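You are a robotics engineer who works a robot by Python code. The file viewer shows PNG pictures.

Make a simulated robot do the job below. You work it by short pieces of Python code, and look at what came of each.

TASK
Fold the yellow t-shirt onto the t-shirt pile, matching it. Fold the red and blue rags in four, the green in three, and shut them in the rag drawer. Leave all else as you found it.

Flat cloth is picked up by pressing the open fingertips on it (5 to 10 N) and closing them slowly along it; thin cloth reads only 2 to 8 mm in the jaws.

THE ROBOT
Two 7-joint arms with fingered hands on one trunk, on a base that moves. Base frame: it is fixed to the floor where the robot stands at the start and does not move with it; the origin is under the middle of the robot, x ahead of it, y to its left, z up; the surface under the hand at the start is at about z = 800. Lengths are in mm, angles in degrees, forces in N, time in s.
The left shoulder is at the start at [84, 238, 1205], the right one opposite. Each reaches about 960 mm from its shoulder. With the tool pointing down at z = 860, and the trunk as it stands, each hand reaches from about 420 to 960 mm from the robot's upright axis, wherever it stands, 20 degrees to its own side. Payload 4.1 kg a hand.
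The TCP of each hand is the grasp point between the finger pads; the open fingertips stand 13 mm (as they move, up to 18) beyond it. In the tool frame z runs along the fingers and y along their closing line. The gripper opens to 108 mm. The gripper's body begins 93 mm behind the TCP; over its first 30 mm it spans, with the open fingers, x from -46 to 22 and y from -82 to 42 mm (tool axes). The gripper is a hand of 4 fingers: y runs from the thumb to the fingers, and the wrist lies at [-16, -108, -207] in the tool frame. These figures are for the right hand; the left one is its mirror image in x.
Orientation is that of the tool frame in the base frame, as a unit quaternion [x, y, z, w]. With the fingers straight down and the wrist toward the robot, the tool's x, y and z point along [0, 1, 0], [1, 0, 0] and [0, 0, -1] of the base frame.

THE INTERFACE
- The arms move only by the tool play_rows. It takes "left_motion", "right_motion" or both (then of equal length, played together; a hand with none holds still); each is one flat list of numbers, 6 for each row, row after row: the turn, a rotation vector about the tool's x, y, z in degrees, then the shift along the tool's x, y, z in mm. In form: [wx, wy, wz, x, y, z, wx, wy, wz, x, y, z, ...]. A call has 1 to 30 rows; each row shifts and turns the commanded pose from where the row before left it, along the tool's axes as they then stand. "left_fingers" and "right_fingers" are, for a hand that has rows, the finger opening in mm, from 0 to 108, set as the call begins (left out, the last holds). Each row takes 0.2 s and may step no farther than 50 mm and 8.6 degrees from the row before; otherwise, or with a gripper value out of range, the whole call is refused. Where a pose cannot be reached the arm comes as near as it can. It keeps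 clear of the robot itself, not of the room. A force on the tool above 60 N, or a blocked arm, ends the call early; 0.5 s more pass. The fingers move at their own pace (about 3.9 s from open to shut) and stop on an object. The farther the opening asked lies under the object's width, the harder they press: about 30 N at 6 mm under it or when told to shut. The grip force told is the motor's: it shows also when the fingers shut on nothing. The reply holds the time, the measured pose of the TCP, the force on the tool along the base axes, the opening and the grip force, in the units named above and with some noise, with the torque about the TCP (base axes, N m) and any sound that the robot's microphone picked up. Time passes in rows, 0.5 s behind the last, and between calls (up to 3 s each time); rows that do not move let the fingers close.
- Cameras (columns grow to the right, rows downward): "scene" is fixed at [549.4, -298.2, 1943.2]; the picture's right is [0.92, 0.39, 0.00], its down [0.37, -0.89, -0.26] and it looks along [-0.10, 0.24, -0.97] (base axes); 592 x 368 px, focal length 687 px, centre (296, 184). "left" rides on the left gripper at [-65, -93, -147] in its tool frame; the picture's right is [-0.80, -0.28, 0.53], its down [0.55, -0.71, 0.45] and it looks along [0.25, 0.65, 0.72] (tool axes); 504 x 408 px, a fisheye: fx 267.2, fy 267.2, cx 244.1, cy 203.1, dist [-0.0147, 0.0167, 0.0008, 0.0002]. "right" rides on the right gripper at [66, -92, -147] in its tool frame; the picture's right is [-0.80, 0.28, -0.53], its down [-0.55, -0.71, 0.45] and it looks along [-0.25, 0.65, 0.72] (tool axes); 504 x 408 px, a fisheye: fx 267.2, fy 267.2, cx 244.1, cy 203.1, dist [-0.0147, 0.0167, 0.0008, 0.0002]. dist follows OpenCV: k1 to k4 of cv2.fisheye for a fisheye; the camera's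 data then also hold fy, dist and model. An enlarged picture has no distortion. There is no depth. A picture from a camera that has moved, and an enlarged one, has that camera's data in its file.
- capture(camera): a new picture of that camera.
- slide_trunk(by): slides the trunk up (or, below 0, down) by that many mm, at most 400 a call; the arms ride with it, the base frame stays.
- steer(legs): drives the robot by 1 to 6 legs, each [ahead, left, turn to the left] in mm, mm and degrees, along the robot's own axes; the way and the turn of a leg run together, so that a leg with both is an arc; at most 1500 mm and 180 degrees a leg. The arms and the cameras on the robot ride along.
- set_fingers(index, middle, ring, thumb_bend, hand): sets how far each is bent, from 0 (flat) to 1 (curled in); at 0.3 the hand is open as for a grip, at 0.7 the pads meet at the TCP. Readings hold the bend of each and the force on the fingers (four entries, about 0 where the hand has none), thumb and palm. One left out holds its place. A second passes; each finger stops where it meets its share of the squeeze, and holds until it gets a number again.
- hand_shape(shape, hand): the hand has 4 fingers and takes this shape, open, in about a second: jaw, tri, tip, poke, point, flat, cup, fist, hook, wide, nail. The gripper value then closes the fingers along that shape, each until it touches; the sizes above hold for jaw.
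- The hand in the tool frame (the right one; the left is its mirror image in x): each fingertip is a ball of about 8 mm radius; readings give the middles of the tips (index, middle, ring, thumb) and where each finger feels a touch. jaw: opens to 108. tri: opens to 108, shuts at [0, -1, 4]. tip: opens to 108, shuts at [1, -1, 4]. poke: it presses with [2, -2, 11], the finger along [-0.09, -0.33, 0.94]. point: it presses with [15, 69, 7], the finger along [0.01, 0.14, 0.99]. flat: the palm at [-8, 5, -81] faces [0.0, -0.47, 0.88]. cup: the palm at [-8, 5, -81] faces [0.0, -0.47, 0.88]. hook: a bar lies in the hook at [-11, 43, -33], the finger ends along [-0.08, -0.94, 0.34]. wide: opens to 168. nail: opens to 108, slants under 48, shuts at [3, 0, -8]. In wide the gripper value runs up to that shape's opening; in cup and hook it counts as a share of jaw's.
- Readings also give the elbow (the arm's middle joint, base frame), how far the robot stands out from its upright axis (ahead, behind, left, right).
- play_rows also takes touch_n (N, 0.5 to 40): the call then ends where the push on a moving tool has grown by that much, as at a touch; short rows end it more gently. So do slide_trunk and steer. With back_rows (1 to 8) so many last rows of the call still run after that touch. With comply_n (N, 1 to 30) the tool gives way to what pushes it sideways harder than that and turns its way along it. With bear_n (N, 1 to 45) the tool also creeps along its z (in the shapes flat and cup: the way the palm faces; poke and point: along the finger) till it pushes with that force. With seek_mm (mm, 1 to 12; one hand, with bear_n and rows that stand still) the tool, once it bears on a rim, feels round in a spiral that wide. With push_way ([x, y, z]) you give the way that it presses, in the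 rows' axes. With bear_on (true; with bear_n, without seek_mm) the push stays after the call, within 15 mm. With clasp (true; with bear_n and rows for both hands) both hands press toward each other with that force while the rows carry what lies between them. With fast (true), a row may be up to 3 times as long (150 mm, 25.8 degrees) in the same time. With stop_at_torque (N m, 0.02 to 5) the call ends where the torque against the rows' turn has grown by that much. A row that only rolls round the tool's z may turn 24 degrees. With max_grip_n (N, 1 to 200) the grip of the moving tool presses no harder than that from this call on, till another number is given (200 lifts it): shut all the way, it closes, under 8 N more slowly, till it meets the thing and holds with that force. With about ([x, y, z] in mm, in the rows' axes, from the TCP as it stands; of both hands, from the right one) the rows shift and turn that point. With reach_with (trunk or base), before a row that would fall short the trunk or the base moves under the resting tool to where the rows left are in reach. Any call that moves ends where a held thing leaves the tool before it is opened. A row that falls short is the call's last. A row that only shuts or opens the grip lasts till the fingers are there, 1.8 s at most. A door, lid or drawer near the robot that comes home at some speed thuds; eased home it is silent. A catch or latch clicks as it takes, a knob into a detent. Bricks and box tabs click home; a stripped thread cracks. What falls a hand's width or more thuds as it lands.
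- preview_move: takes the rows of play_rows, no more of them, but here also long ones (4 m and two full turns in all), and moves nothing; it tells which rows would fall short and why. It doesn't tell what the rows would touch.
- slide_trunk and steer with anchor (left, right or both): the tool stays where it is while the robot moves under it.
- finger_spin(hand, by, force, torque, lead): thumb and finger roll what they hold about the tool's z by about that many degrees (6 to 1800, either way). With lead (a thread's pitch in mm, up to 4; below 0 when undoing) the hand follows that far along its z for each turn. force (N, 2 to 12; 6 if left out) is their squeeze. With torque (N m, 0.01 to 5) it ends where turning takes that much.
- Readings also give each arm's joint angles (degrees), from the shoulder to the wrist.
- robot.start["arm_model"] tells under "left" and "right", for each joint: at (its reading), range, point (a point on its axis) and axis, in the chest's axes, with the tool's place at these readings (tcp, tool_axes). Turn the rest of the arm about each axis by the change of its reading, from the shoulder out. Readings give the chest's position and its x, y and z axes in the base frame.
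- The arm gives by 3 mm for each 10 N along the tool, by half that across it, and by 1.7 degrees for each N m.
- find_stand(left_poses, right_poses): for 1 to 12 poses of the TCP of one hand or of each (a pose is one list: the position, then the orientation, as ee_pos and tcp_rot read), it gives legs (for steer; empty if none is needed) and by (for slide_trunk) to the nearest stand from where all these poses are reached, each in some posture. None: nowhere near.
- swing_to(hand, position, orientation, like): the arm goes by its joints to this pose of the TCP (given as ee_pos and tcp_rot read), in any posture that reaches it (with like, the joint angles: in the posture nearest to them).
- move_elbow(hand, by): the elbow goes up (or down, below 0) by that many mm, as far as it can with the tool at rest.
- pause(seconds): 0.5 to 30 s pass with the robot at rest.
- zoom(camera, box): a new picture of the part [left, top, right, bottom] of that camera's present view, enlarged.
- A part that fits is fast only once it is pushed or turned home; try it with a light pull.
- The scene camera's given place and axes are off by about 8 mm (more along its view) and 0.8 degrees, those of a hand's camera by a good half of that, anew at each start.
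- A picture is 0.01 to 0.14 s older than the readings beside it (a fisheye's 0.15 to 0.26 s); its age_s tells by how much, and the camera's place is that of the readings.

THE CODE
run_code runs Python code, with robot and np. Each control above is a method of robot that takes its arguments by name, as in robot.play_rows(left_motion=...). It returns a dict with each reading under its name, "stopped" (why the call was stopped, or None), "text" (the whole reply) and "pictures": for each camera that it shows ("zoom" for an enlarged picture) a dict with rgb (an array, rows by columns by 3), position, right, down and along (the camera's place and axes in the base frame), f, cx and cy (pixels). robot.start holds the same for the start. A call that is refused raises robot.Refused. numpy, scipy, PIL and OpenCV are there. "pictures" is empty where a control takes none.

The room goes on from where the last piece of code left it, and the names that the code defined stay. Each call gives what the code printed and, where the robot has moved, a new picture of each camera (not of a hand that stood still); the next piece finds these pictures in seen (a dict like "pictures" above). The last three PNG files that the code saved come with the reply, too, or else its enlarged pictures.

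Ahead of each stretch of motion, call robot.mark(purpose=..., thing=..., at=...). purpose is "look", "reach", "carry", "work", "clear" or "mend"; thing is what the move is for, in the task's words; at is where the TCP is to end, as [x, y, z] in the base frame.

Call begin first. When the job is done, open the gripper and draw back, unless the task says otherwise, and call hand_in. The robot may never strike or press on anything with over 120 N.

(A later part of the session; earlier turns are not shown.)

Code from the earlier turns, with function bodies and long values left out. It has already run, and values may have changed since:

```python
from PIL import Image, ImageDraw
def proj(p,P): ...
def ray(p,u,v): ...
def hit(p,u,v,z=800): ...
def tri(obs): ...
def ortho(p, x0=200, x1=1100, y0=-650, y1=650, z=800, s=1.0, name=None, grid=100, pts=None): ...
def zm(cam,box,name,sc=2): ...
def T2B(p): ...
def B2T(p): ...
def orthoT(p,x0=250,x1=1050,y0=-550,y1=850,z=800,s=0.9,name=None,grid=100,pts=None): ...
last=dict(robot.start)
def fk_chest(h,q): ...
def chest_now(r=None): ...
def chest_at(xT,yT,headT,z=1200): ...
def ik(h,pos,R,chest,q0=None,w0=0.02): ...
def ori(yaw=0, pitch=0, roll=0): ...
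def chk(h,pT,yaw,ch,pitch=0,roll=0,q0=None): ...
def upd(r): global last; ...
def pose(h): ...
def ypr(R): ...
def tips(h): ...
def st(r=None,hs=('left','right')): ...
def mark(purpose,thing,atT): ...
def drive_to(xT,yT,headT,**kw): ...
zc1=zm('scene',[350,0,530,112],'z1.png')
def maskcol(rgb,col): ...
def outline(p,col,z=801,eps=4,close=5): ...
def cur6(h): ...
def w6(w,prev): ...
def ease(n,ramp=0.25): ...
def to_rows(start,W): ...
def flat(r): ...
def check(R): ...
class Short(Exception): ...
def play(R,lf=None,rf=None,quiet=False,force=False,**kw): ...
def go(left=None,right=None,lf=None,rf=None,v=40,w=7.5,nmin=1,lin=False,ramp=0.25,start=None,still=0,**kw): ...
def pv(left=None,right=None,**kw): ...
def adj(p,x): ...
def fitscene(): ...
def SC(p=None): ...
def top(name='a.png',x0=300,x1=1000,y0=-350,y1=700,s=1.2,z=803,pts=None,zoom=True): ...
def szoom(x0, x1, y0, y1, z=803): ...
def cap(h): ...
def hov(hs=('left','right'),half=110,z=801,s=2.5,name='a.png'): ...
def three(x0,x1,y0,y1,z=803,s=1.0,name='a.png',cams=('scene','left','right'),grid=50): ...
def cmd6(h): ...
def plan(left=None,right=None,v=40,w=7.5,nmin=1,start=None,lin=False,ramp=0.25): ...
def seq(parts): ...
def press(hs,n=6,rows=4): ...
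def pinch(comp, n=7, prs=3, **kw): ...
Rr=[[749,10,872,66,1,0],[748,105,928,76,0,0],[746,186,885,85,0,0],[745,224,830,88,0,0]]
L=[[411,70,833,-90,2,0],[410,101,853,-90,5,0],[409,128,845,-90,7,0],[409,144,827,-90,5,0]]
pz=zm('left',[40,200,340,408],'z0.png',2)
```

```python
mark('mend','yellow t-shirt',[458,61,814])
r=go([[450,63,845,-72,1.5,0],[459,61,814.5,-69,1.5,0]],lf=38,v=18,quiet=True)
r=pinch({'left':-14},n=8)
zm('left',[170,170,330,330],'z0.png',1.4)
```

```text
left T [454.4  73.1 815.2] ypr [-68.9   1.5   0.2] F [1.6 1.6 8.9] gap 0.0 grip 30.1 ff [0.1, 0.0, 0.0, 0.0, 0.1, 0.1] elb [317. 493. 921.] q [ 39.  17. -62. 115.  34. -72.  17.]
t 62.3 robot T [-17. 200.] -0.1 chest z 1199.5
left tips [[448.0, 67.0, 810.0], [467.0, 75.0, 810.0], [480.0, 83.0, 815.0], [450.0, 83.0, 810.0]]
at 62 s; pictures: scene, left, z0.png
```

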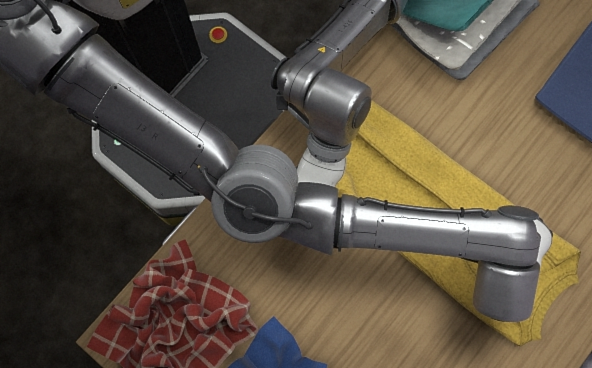

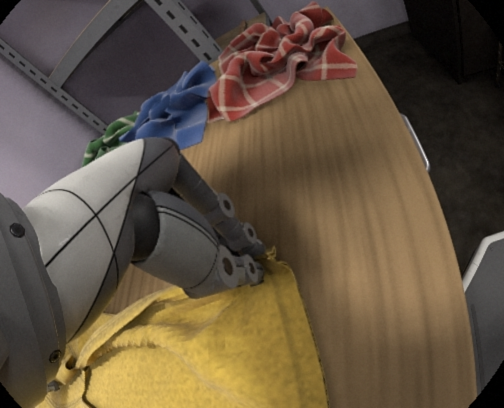

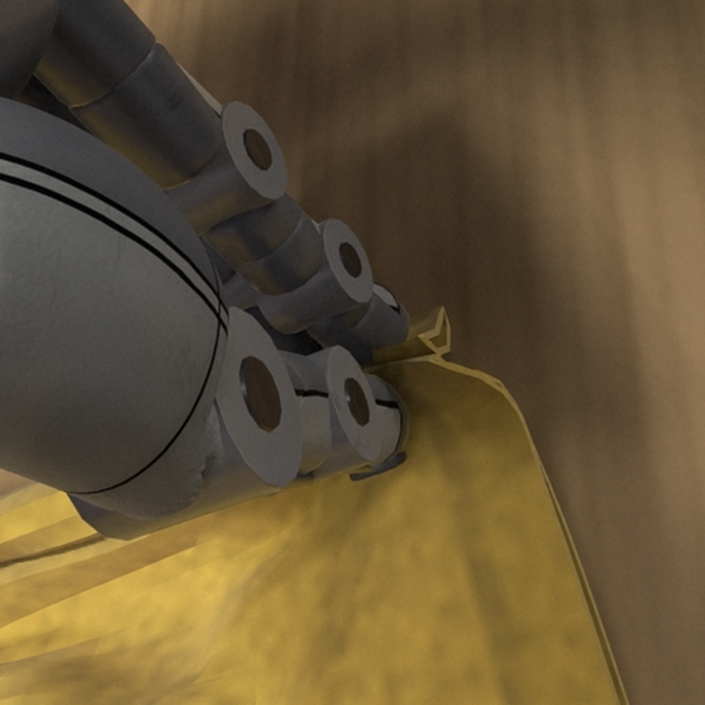

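```python
pz=zm('scene',[330,0,560,140],'z0.png',2)
zm('right',[0,0,260,150],'z1.png',2)
a=[np.array(orthoT(q,250,600,350,760,830,1.5,grid=50)) for q in (SC(zc1),SC(pz))]
Image.fromarray(np.hstack(a)).save('a.png')
print(last['left_elbow'],last['left_wrist_force'])
```

```text
[445.0, 382.0, 921.0] [2.0, 1.1, 8.9]
at 63 s; pictures: z0.png, z1.png, a.png
```

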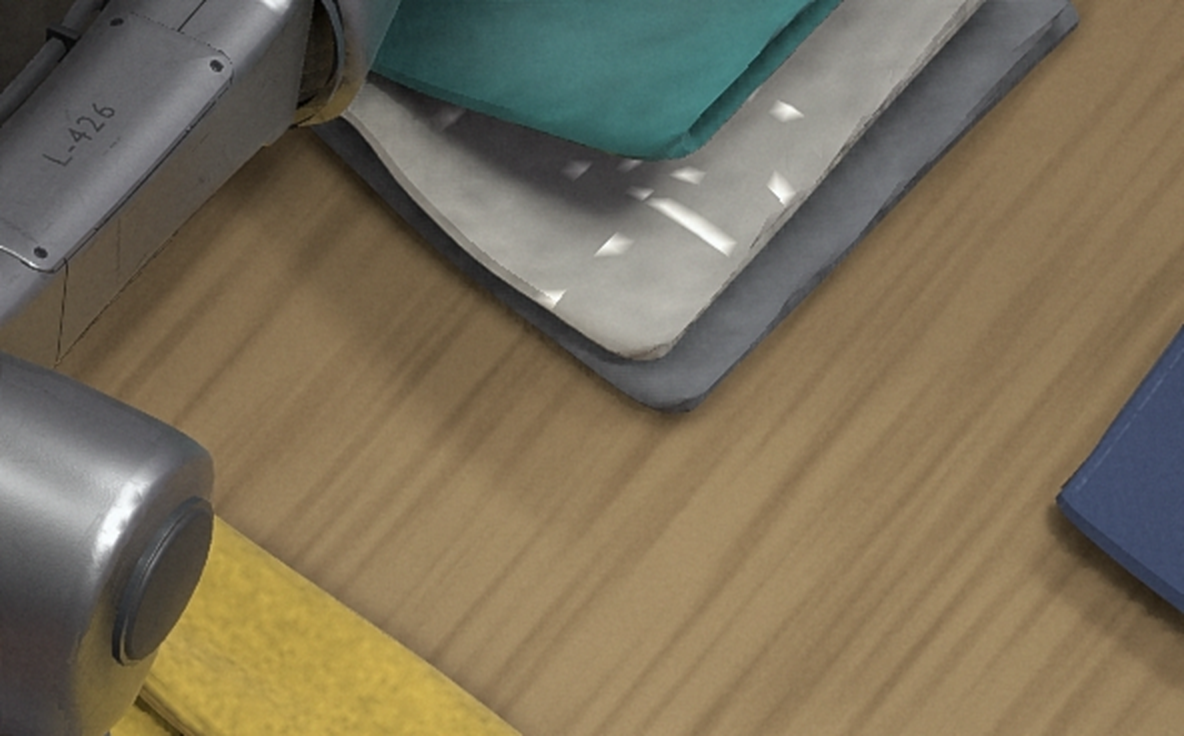

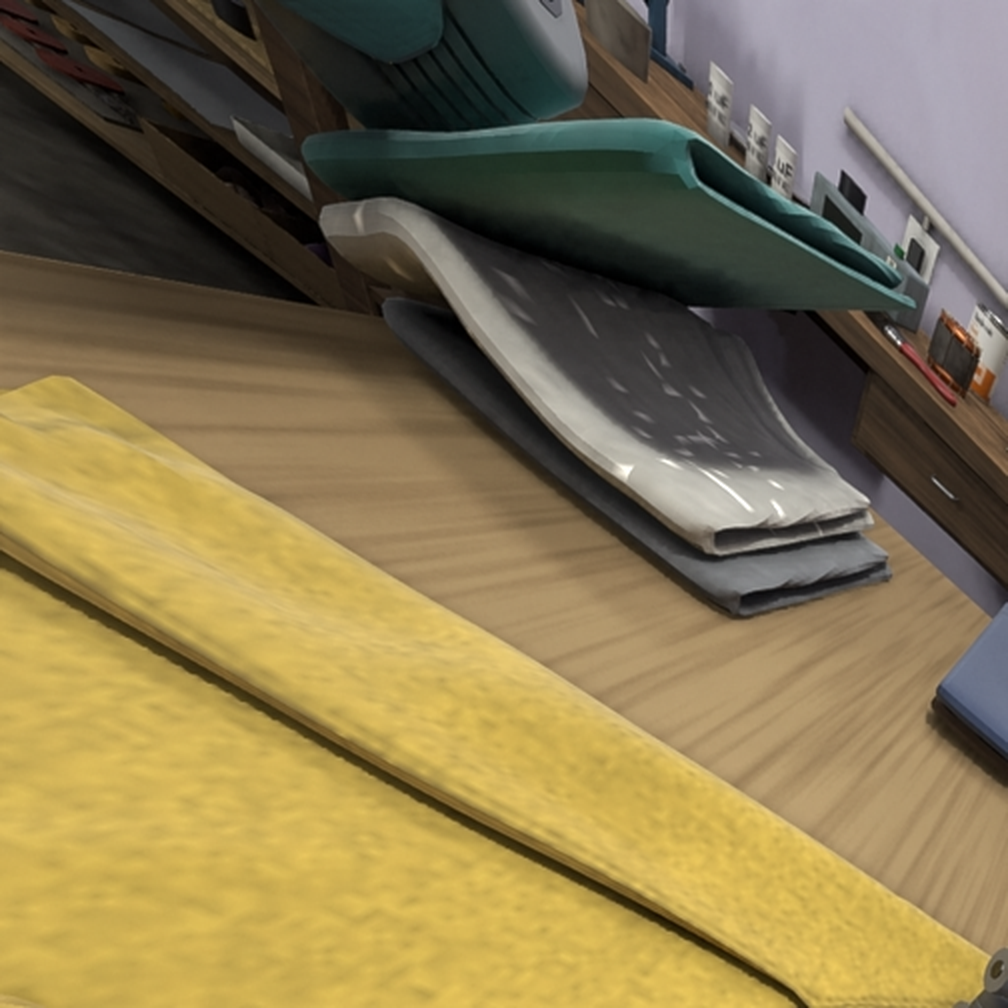

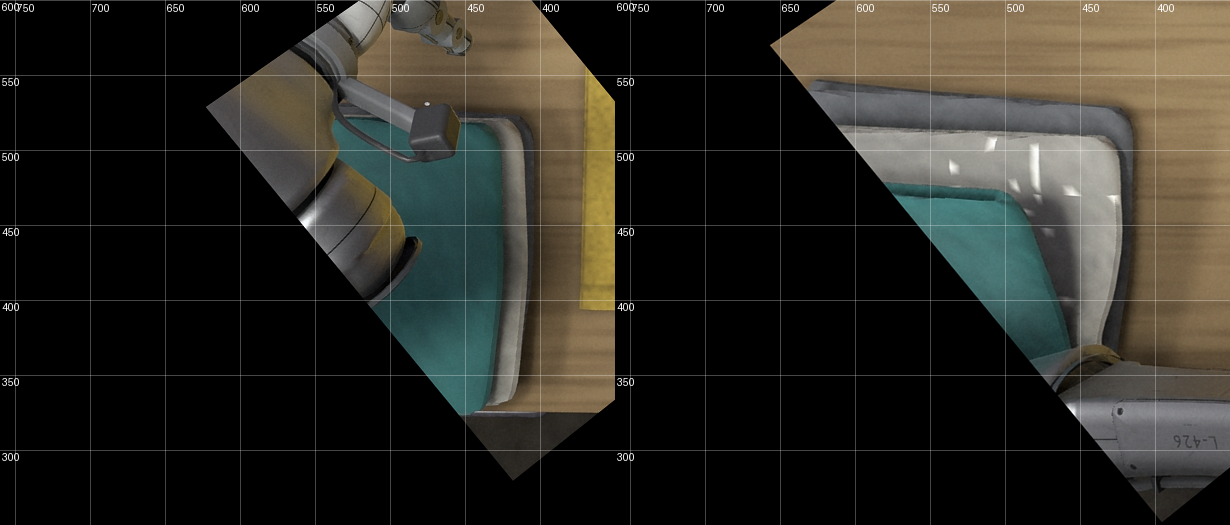

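```python
mark('mend','t-shirt pile',[454,73,815])
r=upd(robot.move_elbow(hand='left',by=70)); st(r,['left'])
pz=zm('scene',[330,0,560,140],'z0.png',2)
zm('right',[0,0,260,150],'z1.png',2)
a=[np.array(orthoT(q,250,600,350,760,830,1.5,grid=50)) for q in (SC(zc1),SC(pz))]
Image.fromarray(np.hstack(a)).save('a.png')
```

```text
left T [454.5  73.3 815.1] ypr [-68.8   1.6   0.3] F [-0.1  0.7  7.5] gap 0.0 grip 30.2 ff [0.1, 0.0, 0.0, 0.0, 0.0, 0.0] elb [370. 520. 988.] q [ 51.  24. -75. 116.  35. -61.  31.]
t 63.8 robot T [-17. 200.] -0.1 chest z 1199.7
at 64 s; pictures: scene, z0.png, z1.png, a.png
```

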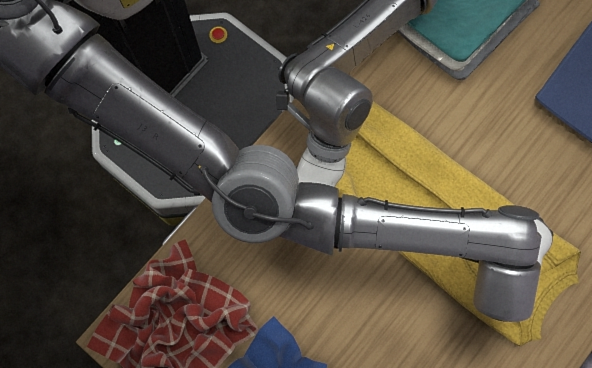

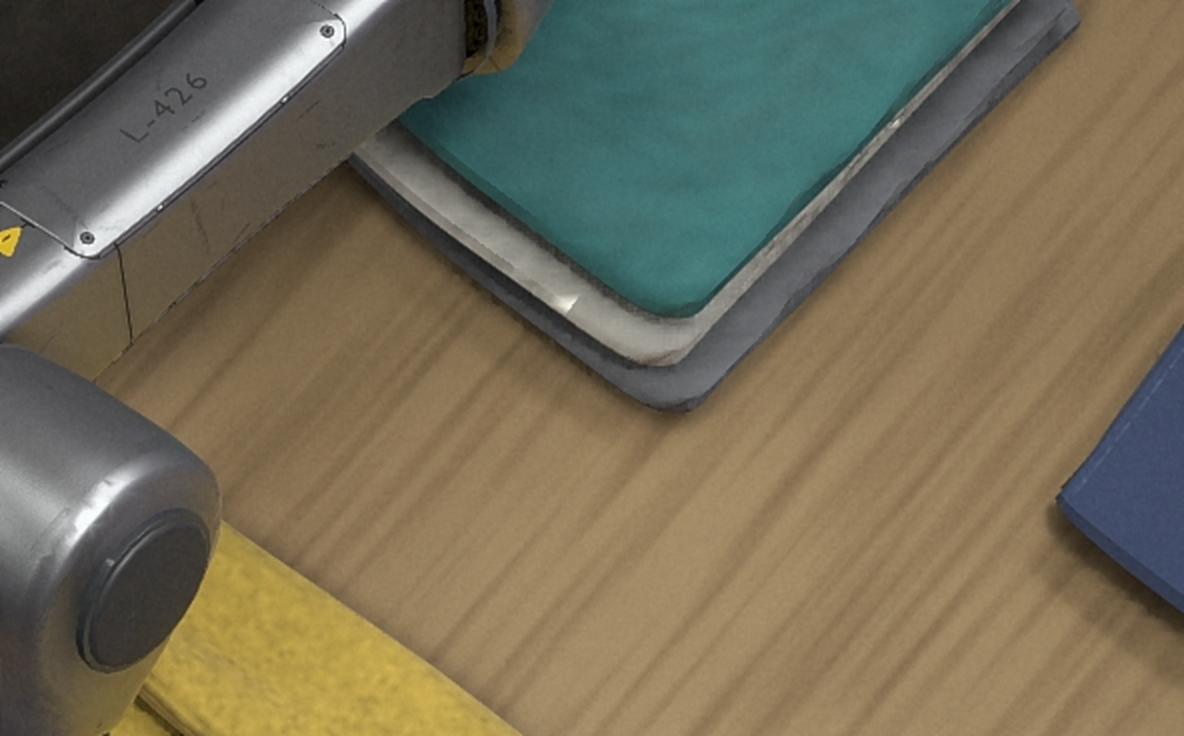

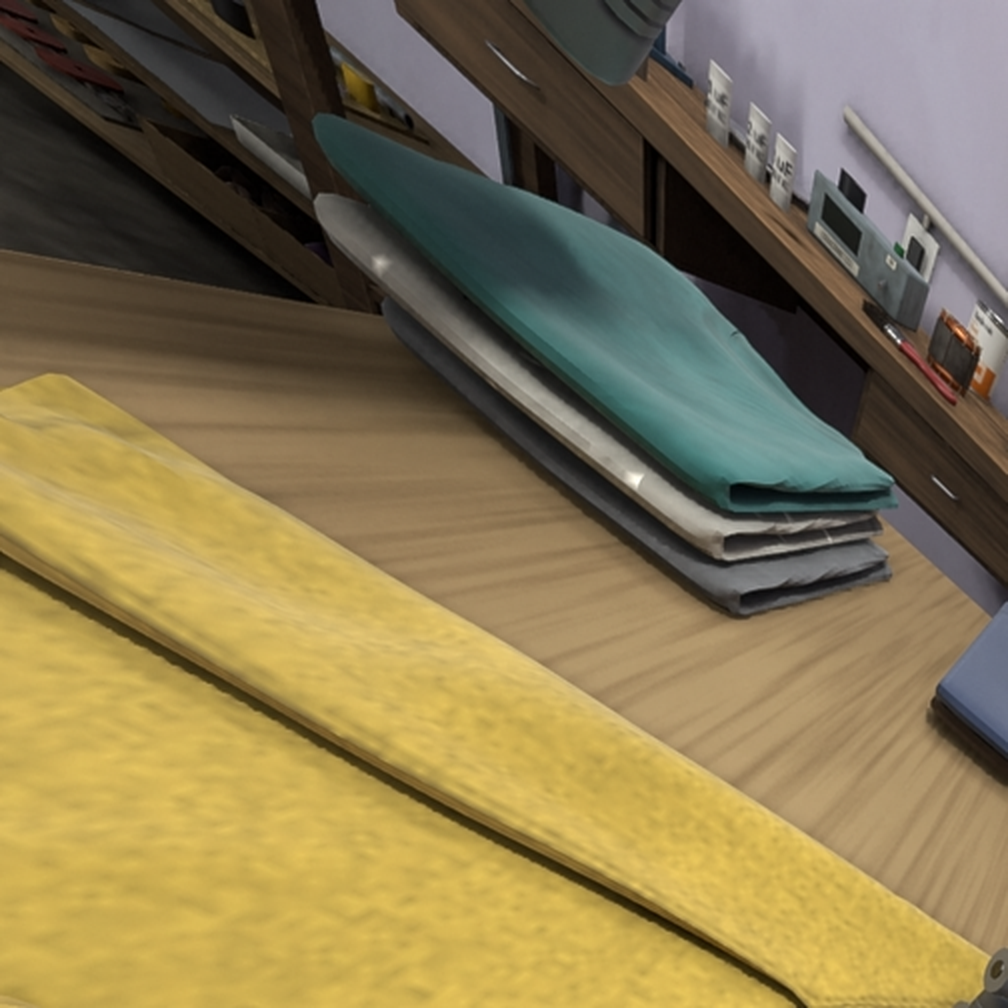

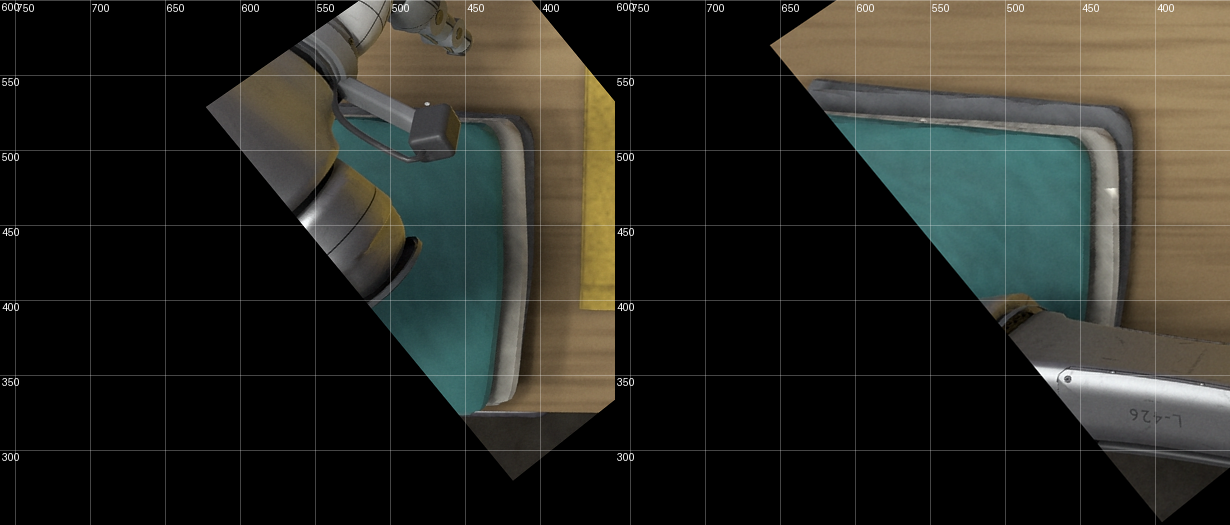

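```python
L=[[440,80,836,-76,2,0],[422,103,849,-85,3,0],[417,123,842,-90,4,0],[416,134,828,-90,4,0]]
mark('work','yellow t-shirt',L[-1][:3])
r=go(L,v=14,w=4)
pz=zm('left',[40,200,340,408],'z0.png',2)
zm('right',[0,180,340,408],'z1.png',2)
three(340,930,-50,370,s=1.3,cams=('scene','left','right'))
```

```text
left T [416.6 135.5 828.7] ypr [-90.    3.7  -0.2] F [1.2 0.5 0.6] gap 0.0 grip 30.1 ff [0.0, 0.0, 0.0, 0.0, 0.0, 0.0] elb [ 372.  594. 1037.] q [ 54.  37. -77. 125.  54. -50.   8.]
t 66.4 robot T [-17. 200.] -0.1 chest z 1199.7
at 66 s; pictures: scene, left, z0.png, z1.png, a.png
```

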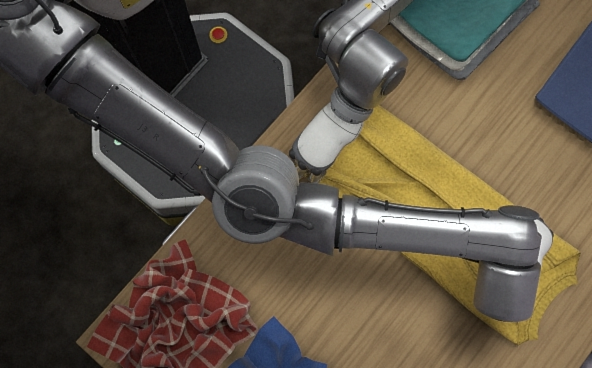

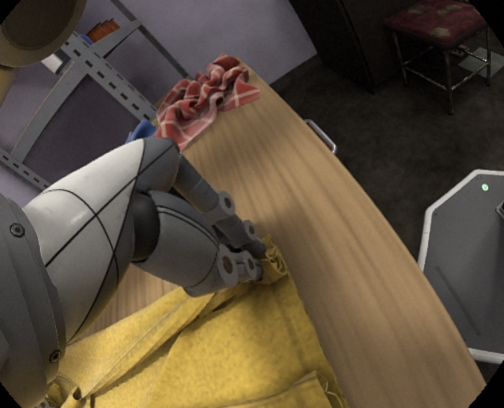

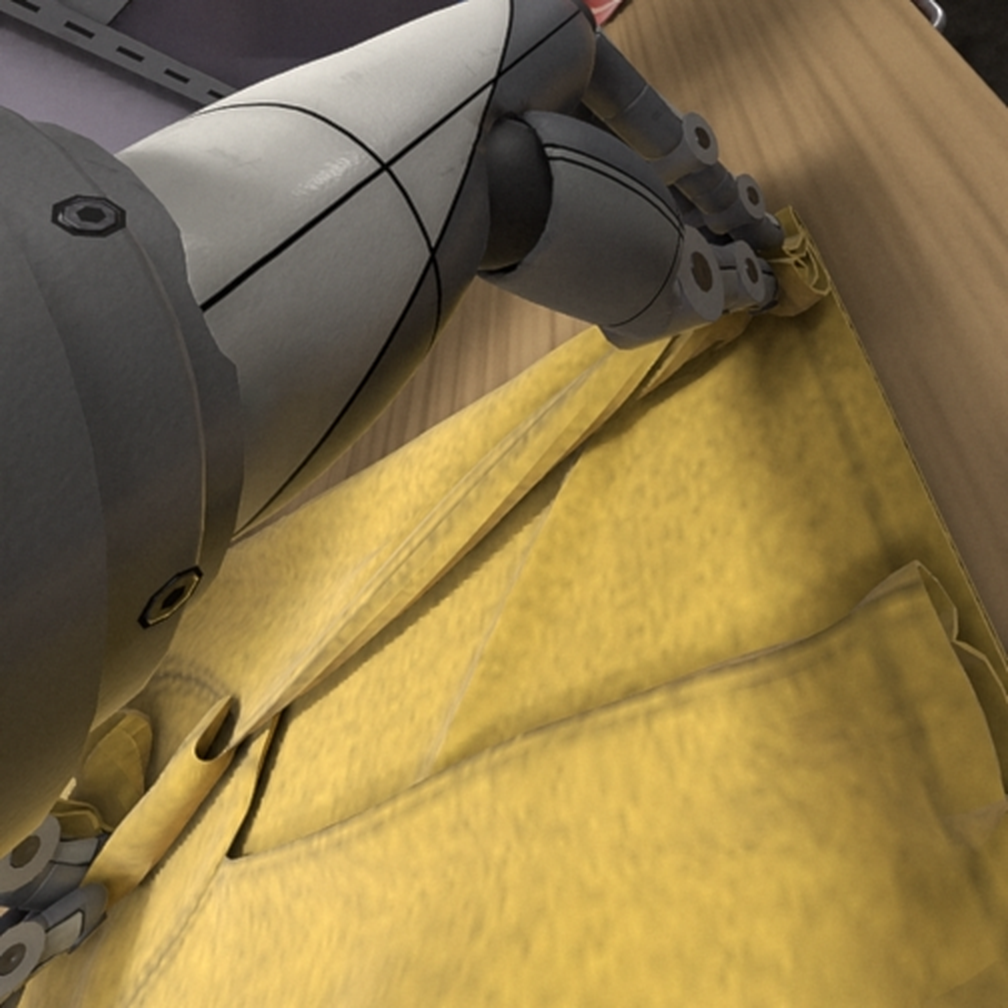

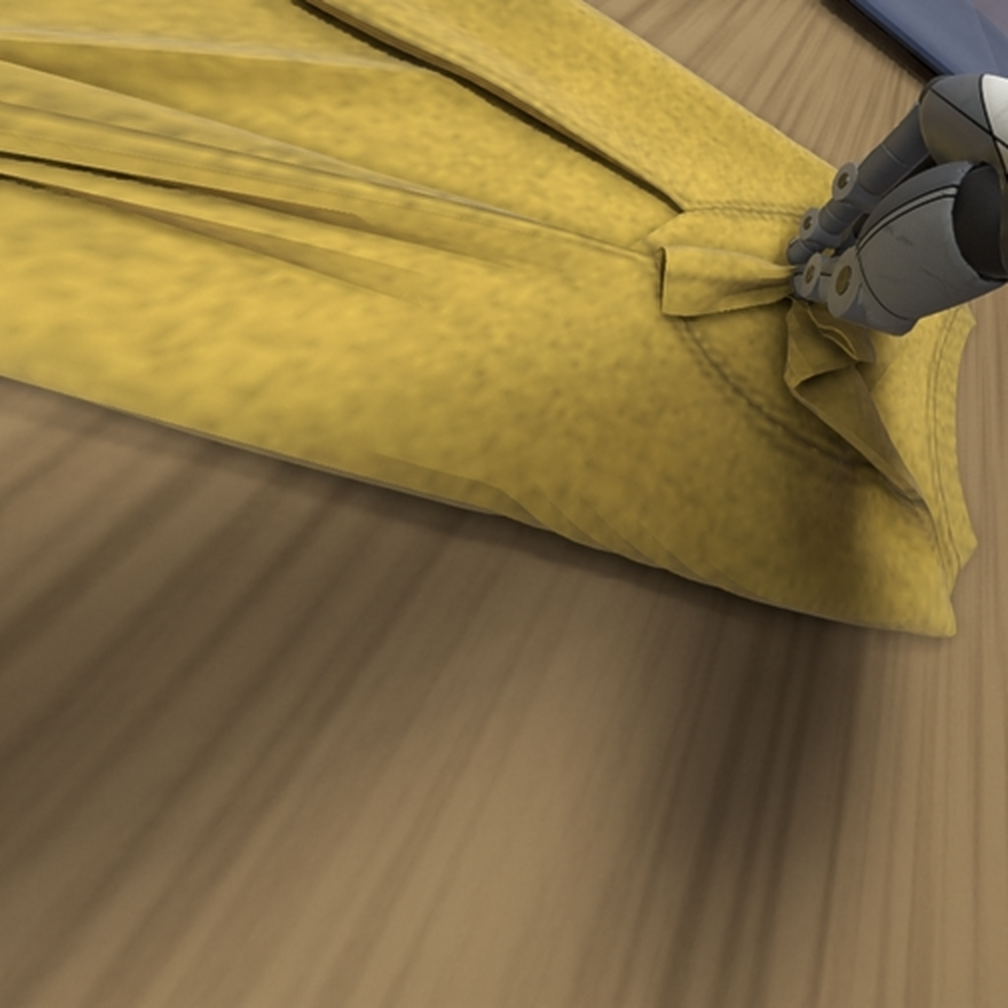

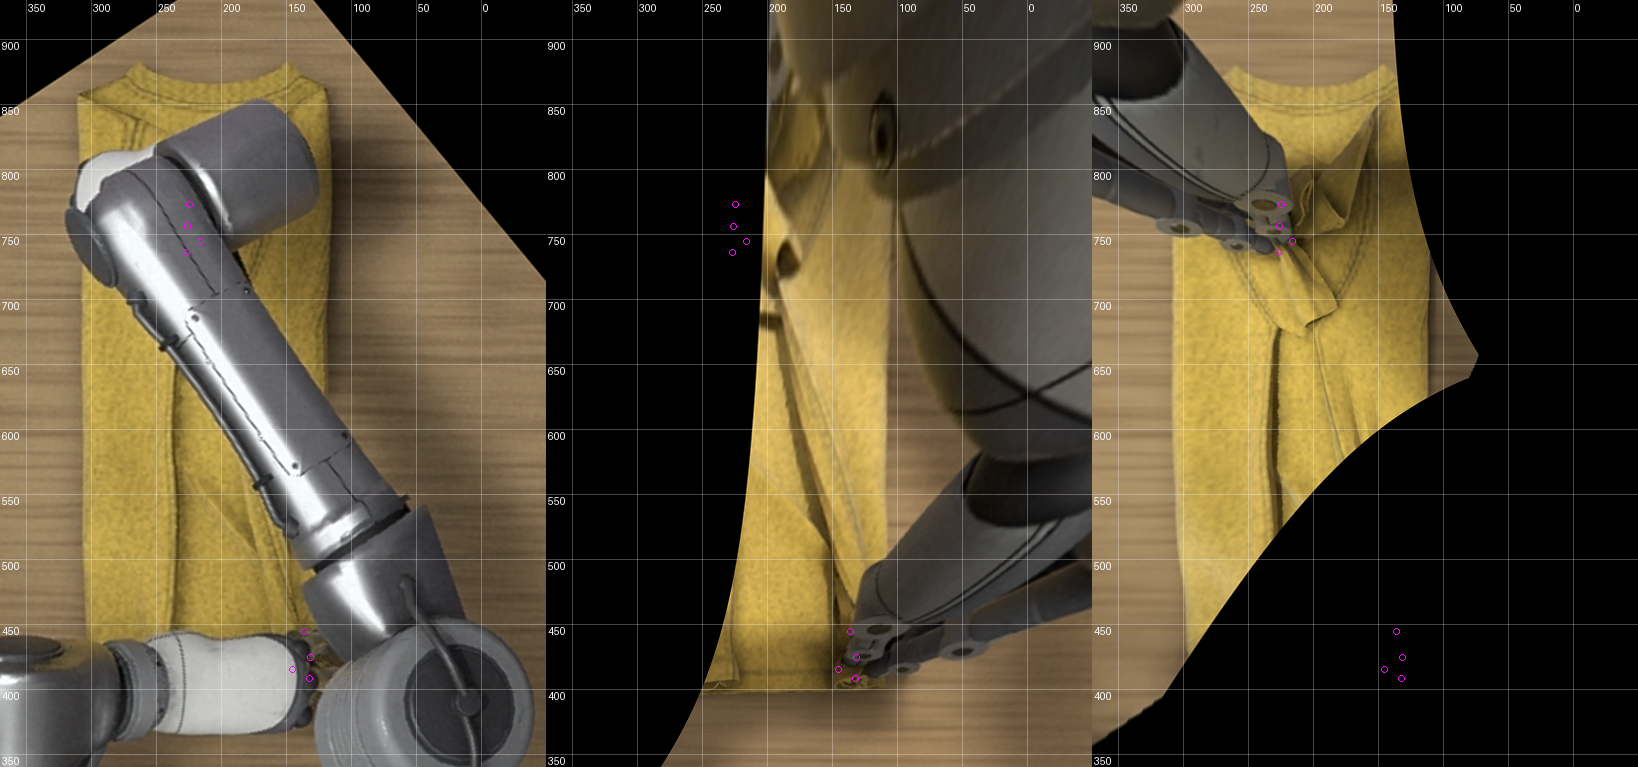

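```python
mark('work','yellow t-shirt',[746,210,828])
go([[416,131,826,-90,0,0]],[[747,209,828,88,3,0]],v=8,quiet=True)
mark('clear','yellow t-shirt',[740,300,890])
R=seq([dict(left=[[416,144,824.5,-90,-3,0]],right=[[752,216,827,88,6,0]],nmin=5,ramp=0.01),
       dict(left=[[414,205,824,-90,-3,0],[420,235,880,-80,0,0]],right=[[762,285,826,84,6,0],[745,290,885,75,2,0]],v=14,ramp=0.1)])
r=play(R,lf=30,rf=28)
zm('right',[100,180,400,408],'z1.png',2)
three(340,930,-50,370,s=1.3,cams=('scene','left','right'))
```

```text
Traceback (most recent call last):
  File "code38", line 7, in <module>
    r=play(R,lf=30,rf=28)
  File "code13", line 22, in play
    if bad and not force: raise Short(bad)
                          ^^^^^^^^^^^^^^^^
Short: ['right hand would fall short: row 7, 8, 10 (row 7: the arm is stretched; short by 11.0 mm and 0.0 degrees; another posture of the arm reaches the last pose; with reach_with the robot looks for a place from which the rows are in reach)']
at 68 s; pictures: scene, right, left
```

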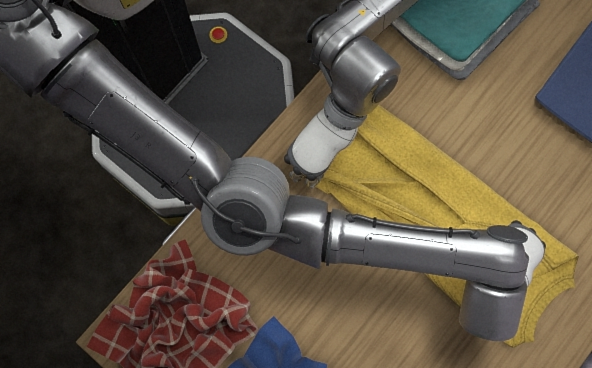

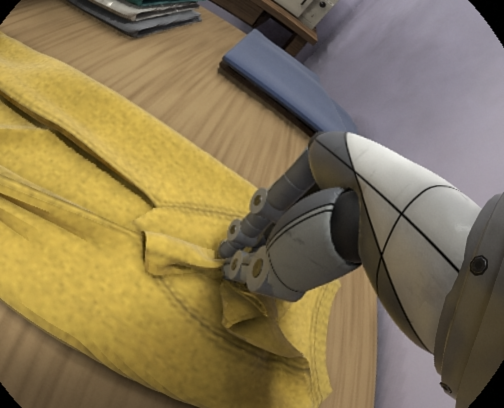

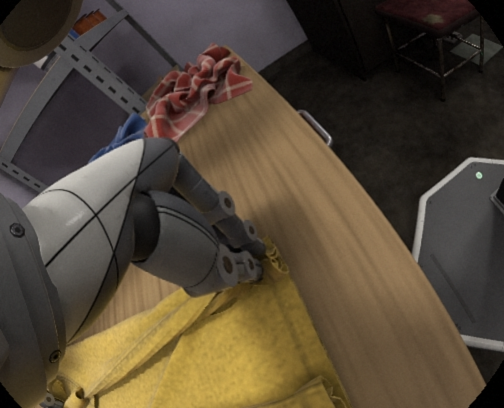

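```python
mark('clear','yellow t-shirt',[740,280,885])
R=seq([dict(left=[[416,144,824.5,-90,-3,0]],right=[[752,216,827,80,6,0]],nmin=5,ramp=0.01),
       dict(left=[[414,205,824,-90,-3,0],[420,235,880,-80,0,0]],right=[[764,283,826,62,6,0],[745,280,885,55,2,0]],v=14,ramp=0.1)])
r=play(R,lf=30,rf=28)
zm('right',[100,180,400,408],'z1.png',2)
three(340,930,-50,370,s=1.3,cams=('scene','left','right'))
```

```text
left T [419.7 235.6 880. ] ypr [-79.8  -0.1  -0. ] F [ 0.4 -0.8  0.9] gap 29.6 grip 0.0 ff [0.1, 0.0, 0.0, 0.0, 0.0, 0.2] elb [ 338.  678. 1088.] q [ 54.  53. -72. 138.  55. -55.  17.]
right T [745.2 280.1 884.8] ypr [55.2  1.8  0.2] F [ 2.4  1.5 -1.4] gap 28.8 grip 0.1 ff [0.1, 0.1, 0.0, 0.0, 0.0, 0.1] elb [ 418.  -30. 1045.] q [ 62.  12. -45.  67.  54. -63.  -3.]
t 73.0 robot T [-17. 200.] -0.1 chest z 1199.5
at 73 s; pictures: scene, right, left, z1.png, a.png
```

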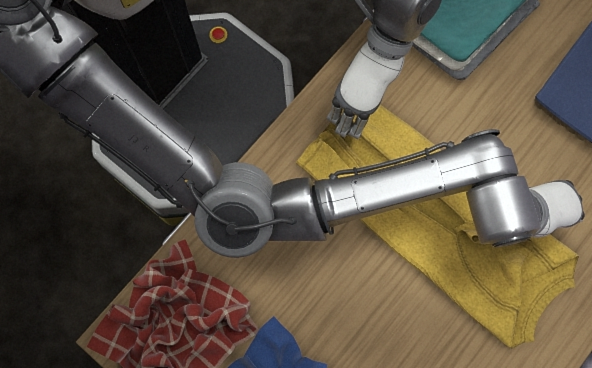

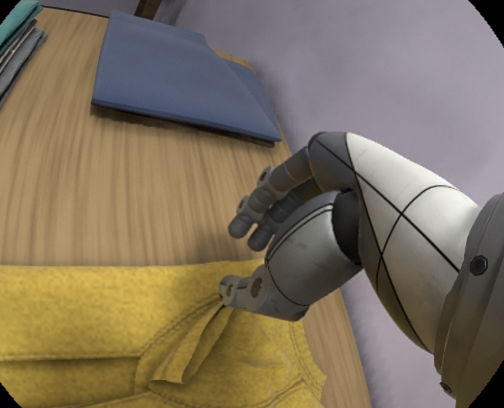

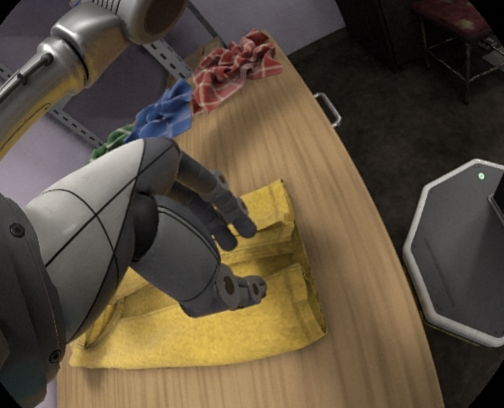

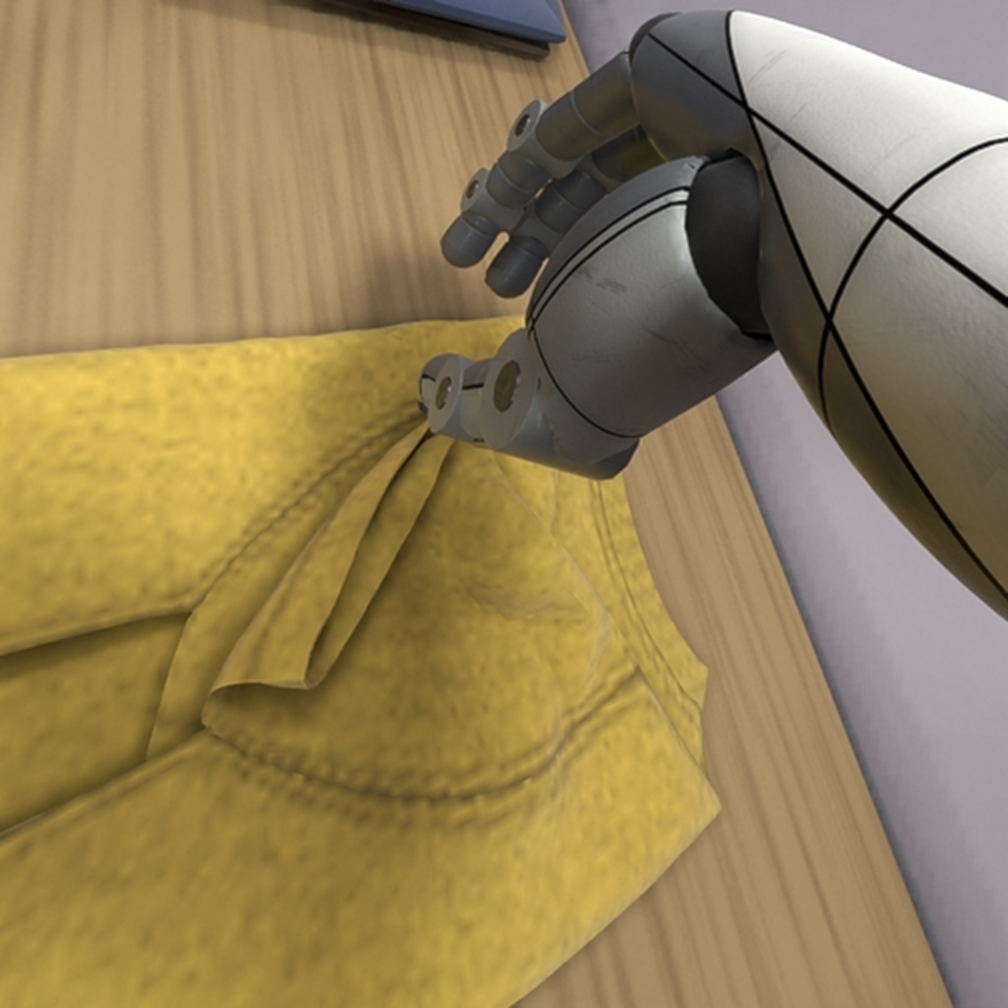

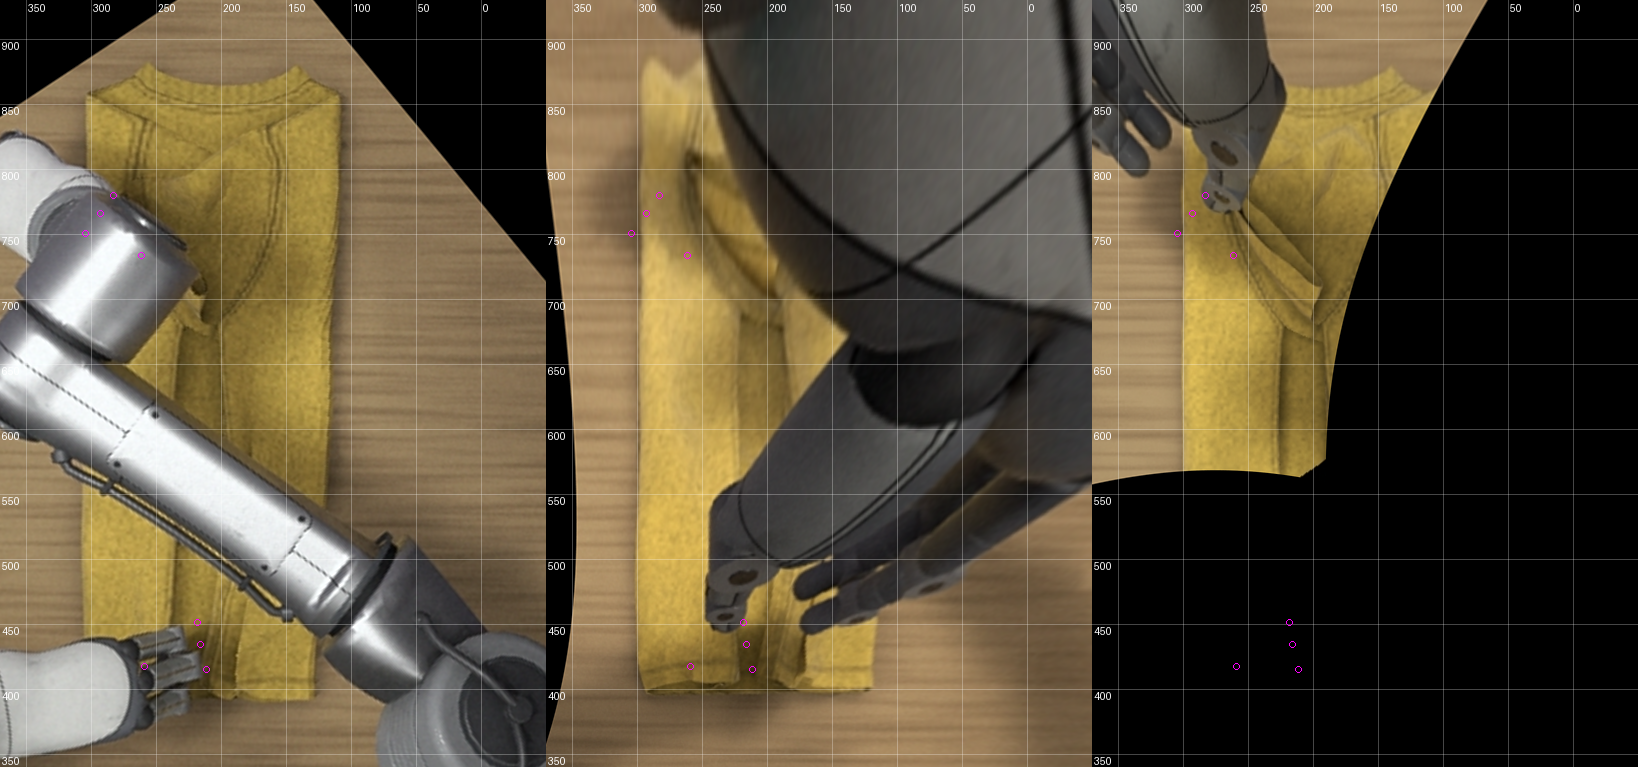

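```python
mark('work','yellow t-shirt',[703,256,825])
R=seq([dict(right=[[752,215,858,55,1.5,0],[746,194,826,55,1.5,0]],v=25),
       dict(right=[[703,256,825,55,1.5,0],[680,255,870,52,1.5,0]],v=14,ramp=0.1)])
play(R,quiet=True)
mark('reach','yellow t-shirt',[418,158,860])
r=go([[421,262,872,-50,1.5,0],[420,276,860,-30,1.5,0]],[[540,170,895,40,1.5,0],[420,158,860,30,1.5,0]],lf=40,rf=40)
three(340,930,50,370,s=1.4,cams=('scene','left','right'))
hov(name='b.png')
```

```text
left T [419.7 275.3 860.5] ypr [-30.    1.5   0.1] F [2.  1.2 0.9] gap 38.8 grip 0.2 ff [0.0, 0.0, 0.0, 0.0, 0.0, 0.0] elb [271. 669. 981.] q [ 35.  46. -68. 144.  15. -84.  62.]
right T [420.3 159.4 859.5] ypr [29.7  1.4  0.1] F [ 1.   0.8 -1.1] gap 39.2 grip 0.0 ff [0.0, 0.0, 0.1, 0.0, 0.0, 0.1] elb [ 225. -178.  882.] q [ 23.  27. -55. 140.  10. -96.  44.]
t 80.6 robot T [-17. 200.] -0.1 chest z 1198.9
at 81 s; pictures: scene, right, left, a.png, b.png
```

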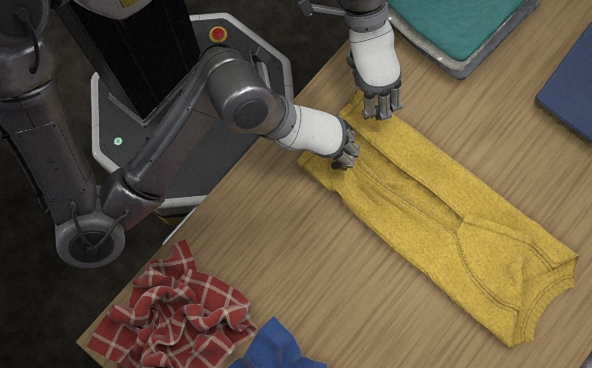

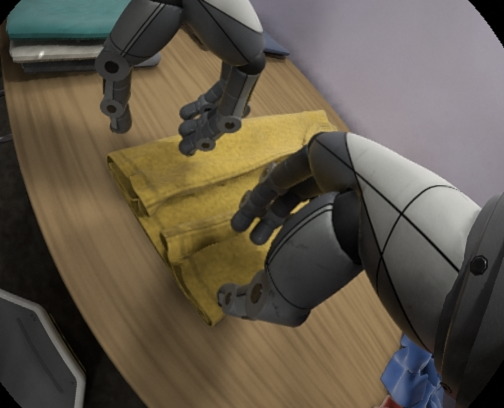

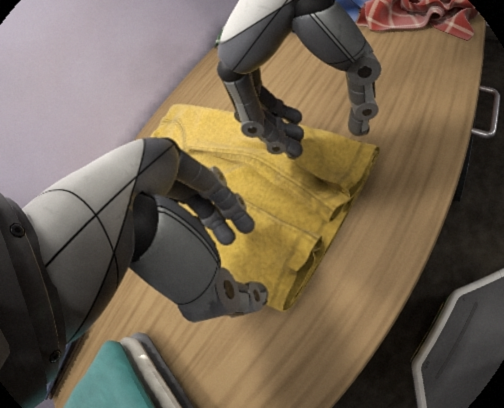

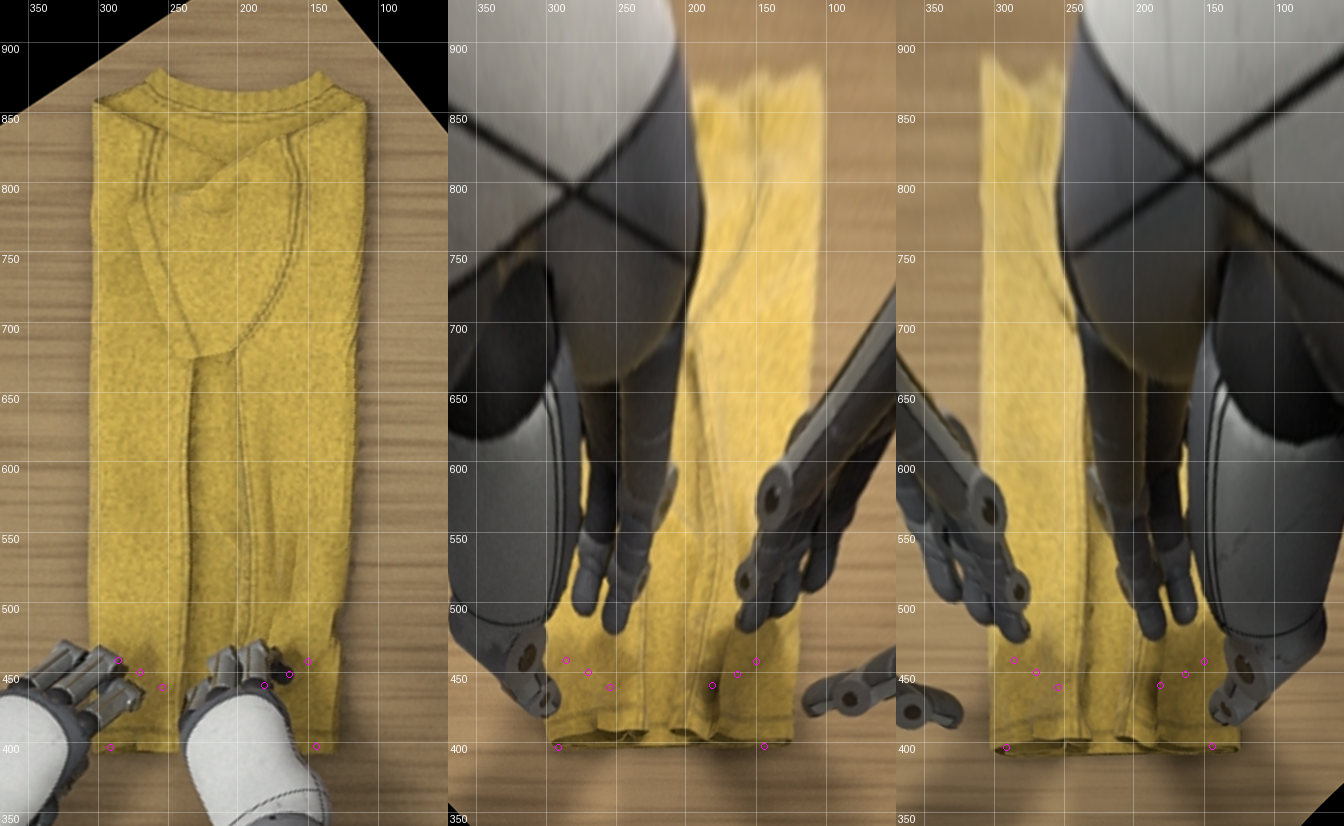

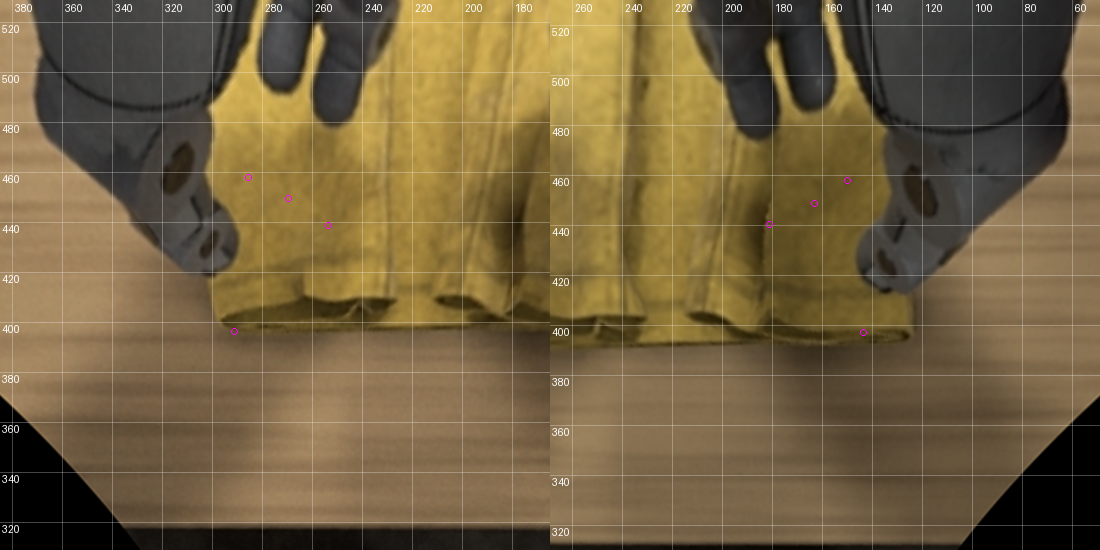

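```python
mark('reach','yellow t-shirt',[430,275,818])
r=upd(robot.move_elbow(hand='right',by=90)); r=upd(robot.move_elbow(hand='left',by=50)); st(r)
r=go([[430,274,818.5,-30,1.5,0]],[[430,158,818.5,30,1.5,0]],lf=46,rf=46,v=15)
```

```text
left T [420.  275.1 860.2] ypr [-30.    1.6   0.2] F [1.7 1.4 0.3] gap 38.8 grip 0.1 ff [0.0, 0.1, 0.1, 0.1, 0.0, 0.0] elb [ 298.  681. 1024.] q [ 42.  50. -77. 144.  14. -80.  70.]
right T [420.5 158.6 859.6] ypr [29.7  1.4  0.1] F [0.9 0.5 0.3] gap 39.2 grip 0.1 ff [0.0, 0.1, 0.0, 0.1, 0.0, 0.1] elb [ 302. -239.  975.] q [ 39.  40. -72. 141.  14. -88.  66.]
t 82.6 robot T [-17. 200.] -0.1 chest z 1199.5
left T [429.8 274.4 818.3] ypr [-30.    1.2  -0.4] F [1.1 0.1 1.2] gap 44.8 grip 0.0 ff [0.0, 0.1, 0.0, 0.1, 0.1, 0.0] elb [ 284.  679. 1005.] q [ 39.  49. -78. 137.  11. -74.  69.]
right T [429.9 158.4 819.1] ypr [30.2  1.3  0. ] F [2.4 1.7 1.5] gap 46.0 grip 0.0 ff [0.1, 0.0, 0.0, 0.0, 0.0, 0.0] elb [ 285. -242.  962.] q [ 36.  40. -74. 135.  10. -81.  64.]
t 83.9 robot T [-17. 200.] -0.1 chest z 1199.6
at 84 s; pictures: scene, right, left
```

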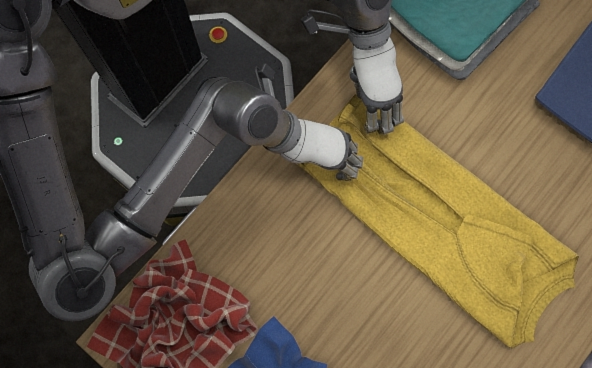

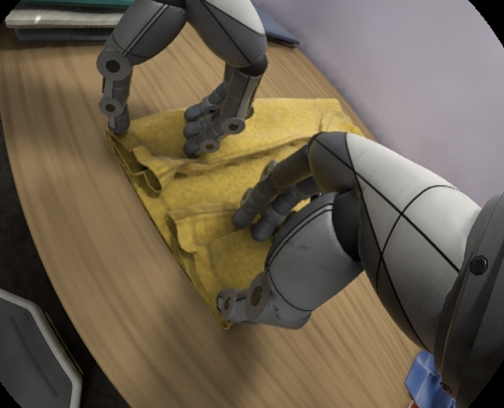

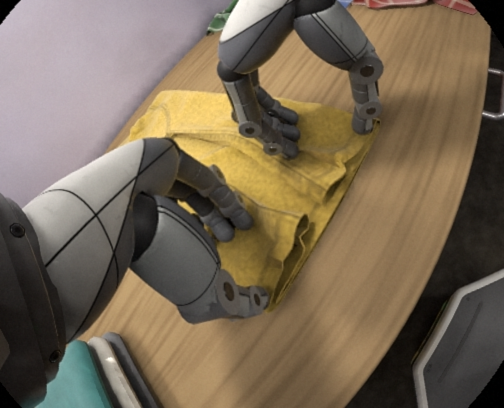

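```python
assert last['left_elbow'][2]>960 and last['right_elbow'][2]>900
mark('work','yellow t-shirt',[444,266,818])
r=pinch({'left':13,'right':13},n=8)
zm('left',[170,170,330,330],'z0.png',1.2);zm('right',[170,170,330,330],'z1.png',1.2)
three(340,930,50,370,s=1.4,cams=('scene',))
```

```text
left T [441.5 266.5 816.5] ypr [-30.    1.7  -0.4] F [ 0.8 -0.2  8. ] gap 0.0 grip 30.4 ff [0.0, 0.0, 0.1, 0.0, 0.0, 0.0] elb [ 289.  673. 1003.] q [ 40.  48. -78. 135.  11. -73.  68.]
right T [439.9 165.3 816.3] ypr [30.2  1.4  0.1] F [ 0.2 -0.4  8.6] gap 0.0 grip 29.7 ff [0.1, 0.0, 0.0, 0.1, 0.0, 0.1] elb [ 291. -235.  961.] q [ 36.  39. -73. 133.  11. -80.  64.]
t 87.6 robot T [-17. 200.] -0.1 chest z 1199.6
left tips [[444.0, 255.0, 813.0], [454.0, 271.0, 813.0], [457.0, 291.0, 816.0], [433.0, 270.0, 813.0]]
right tips [[438.0, 173.0, 812.0], [447.0, 161.0, 811.0], [454.0, 142.0, 815.0], [429.0, 158.0, 812.0]]
at 88 s; pictures: scene, right, left, z0.png, z1.png, a.png
```

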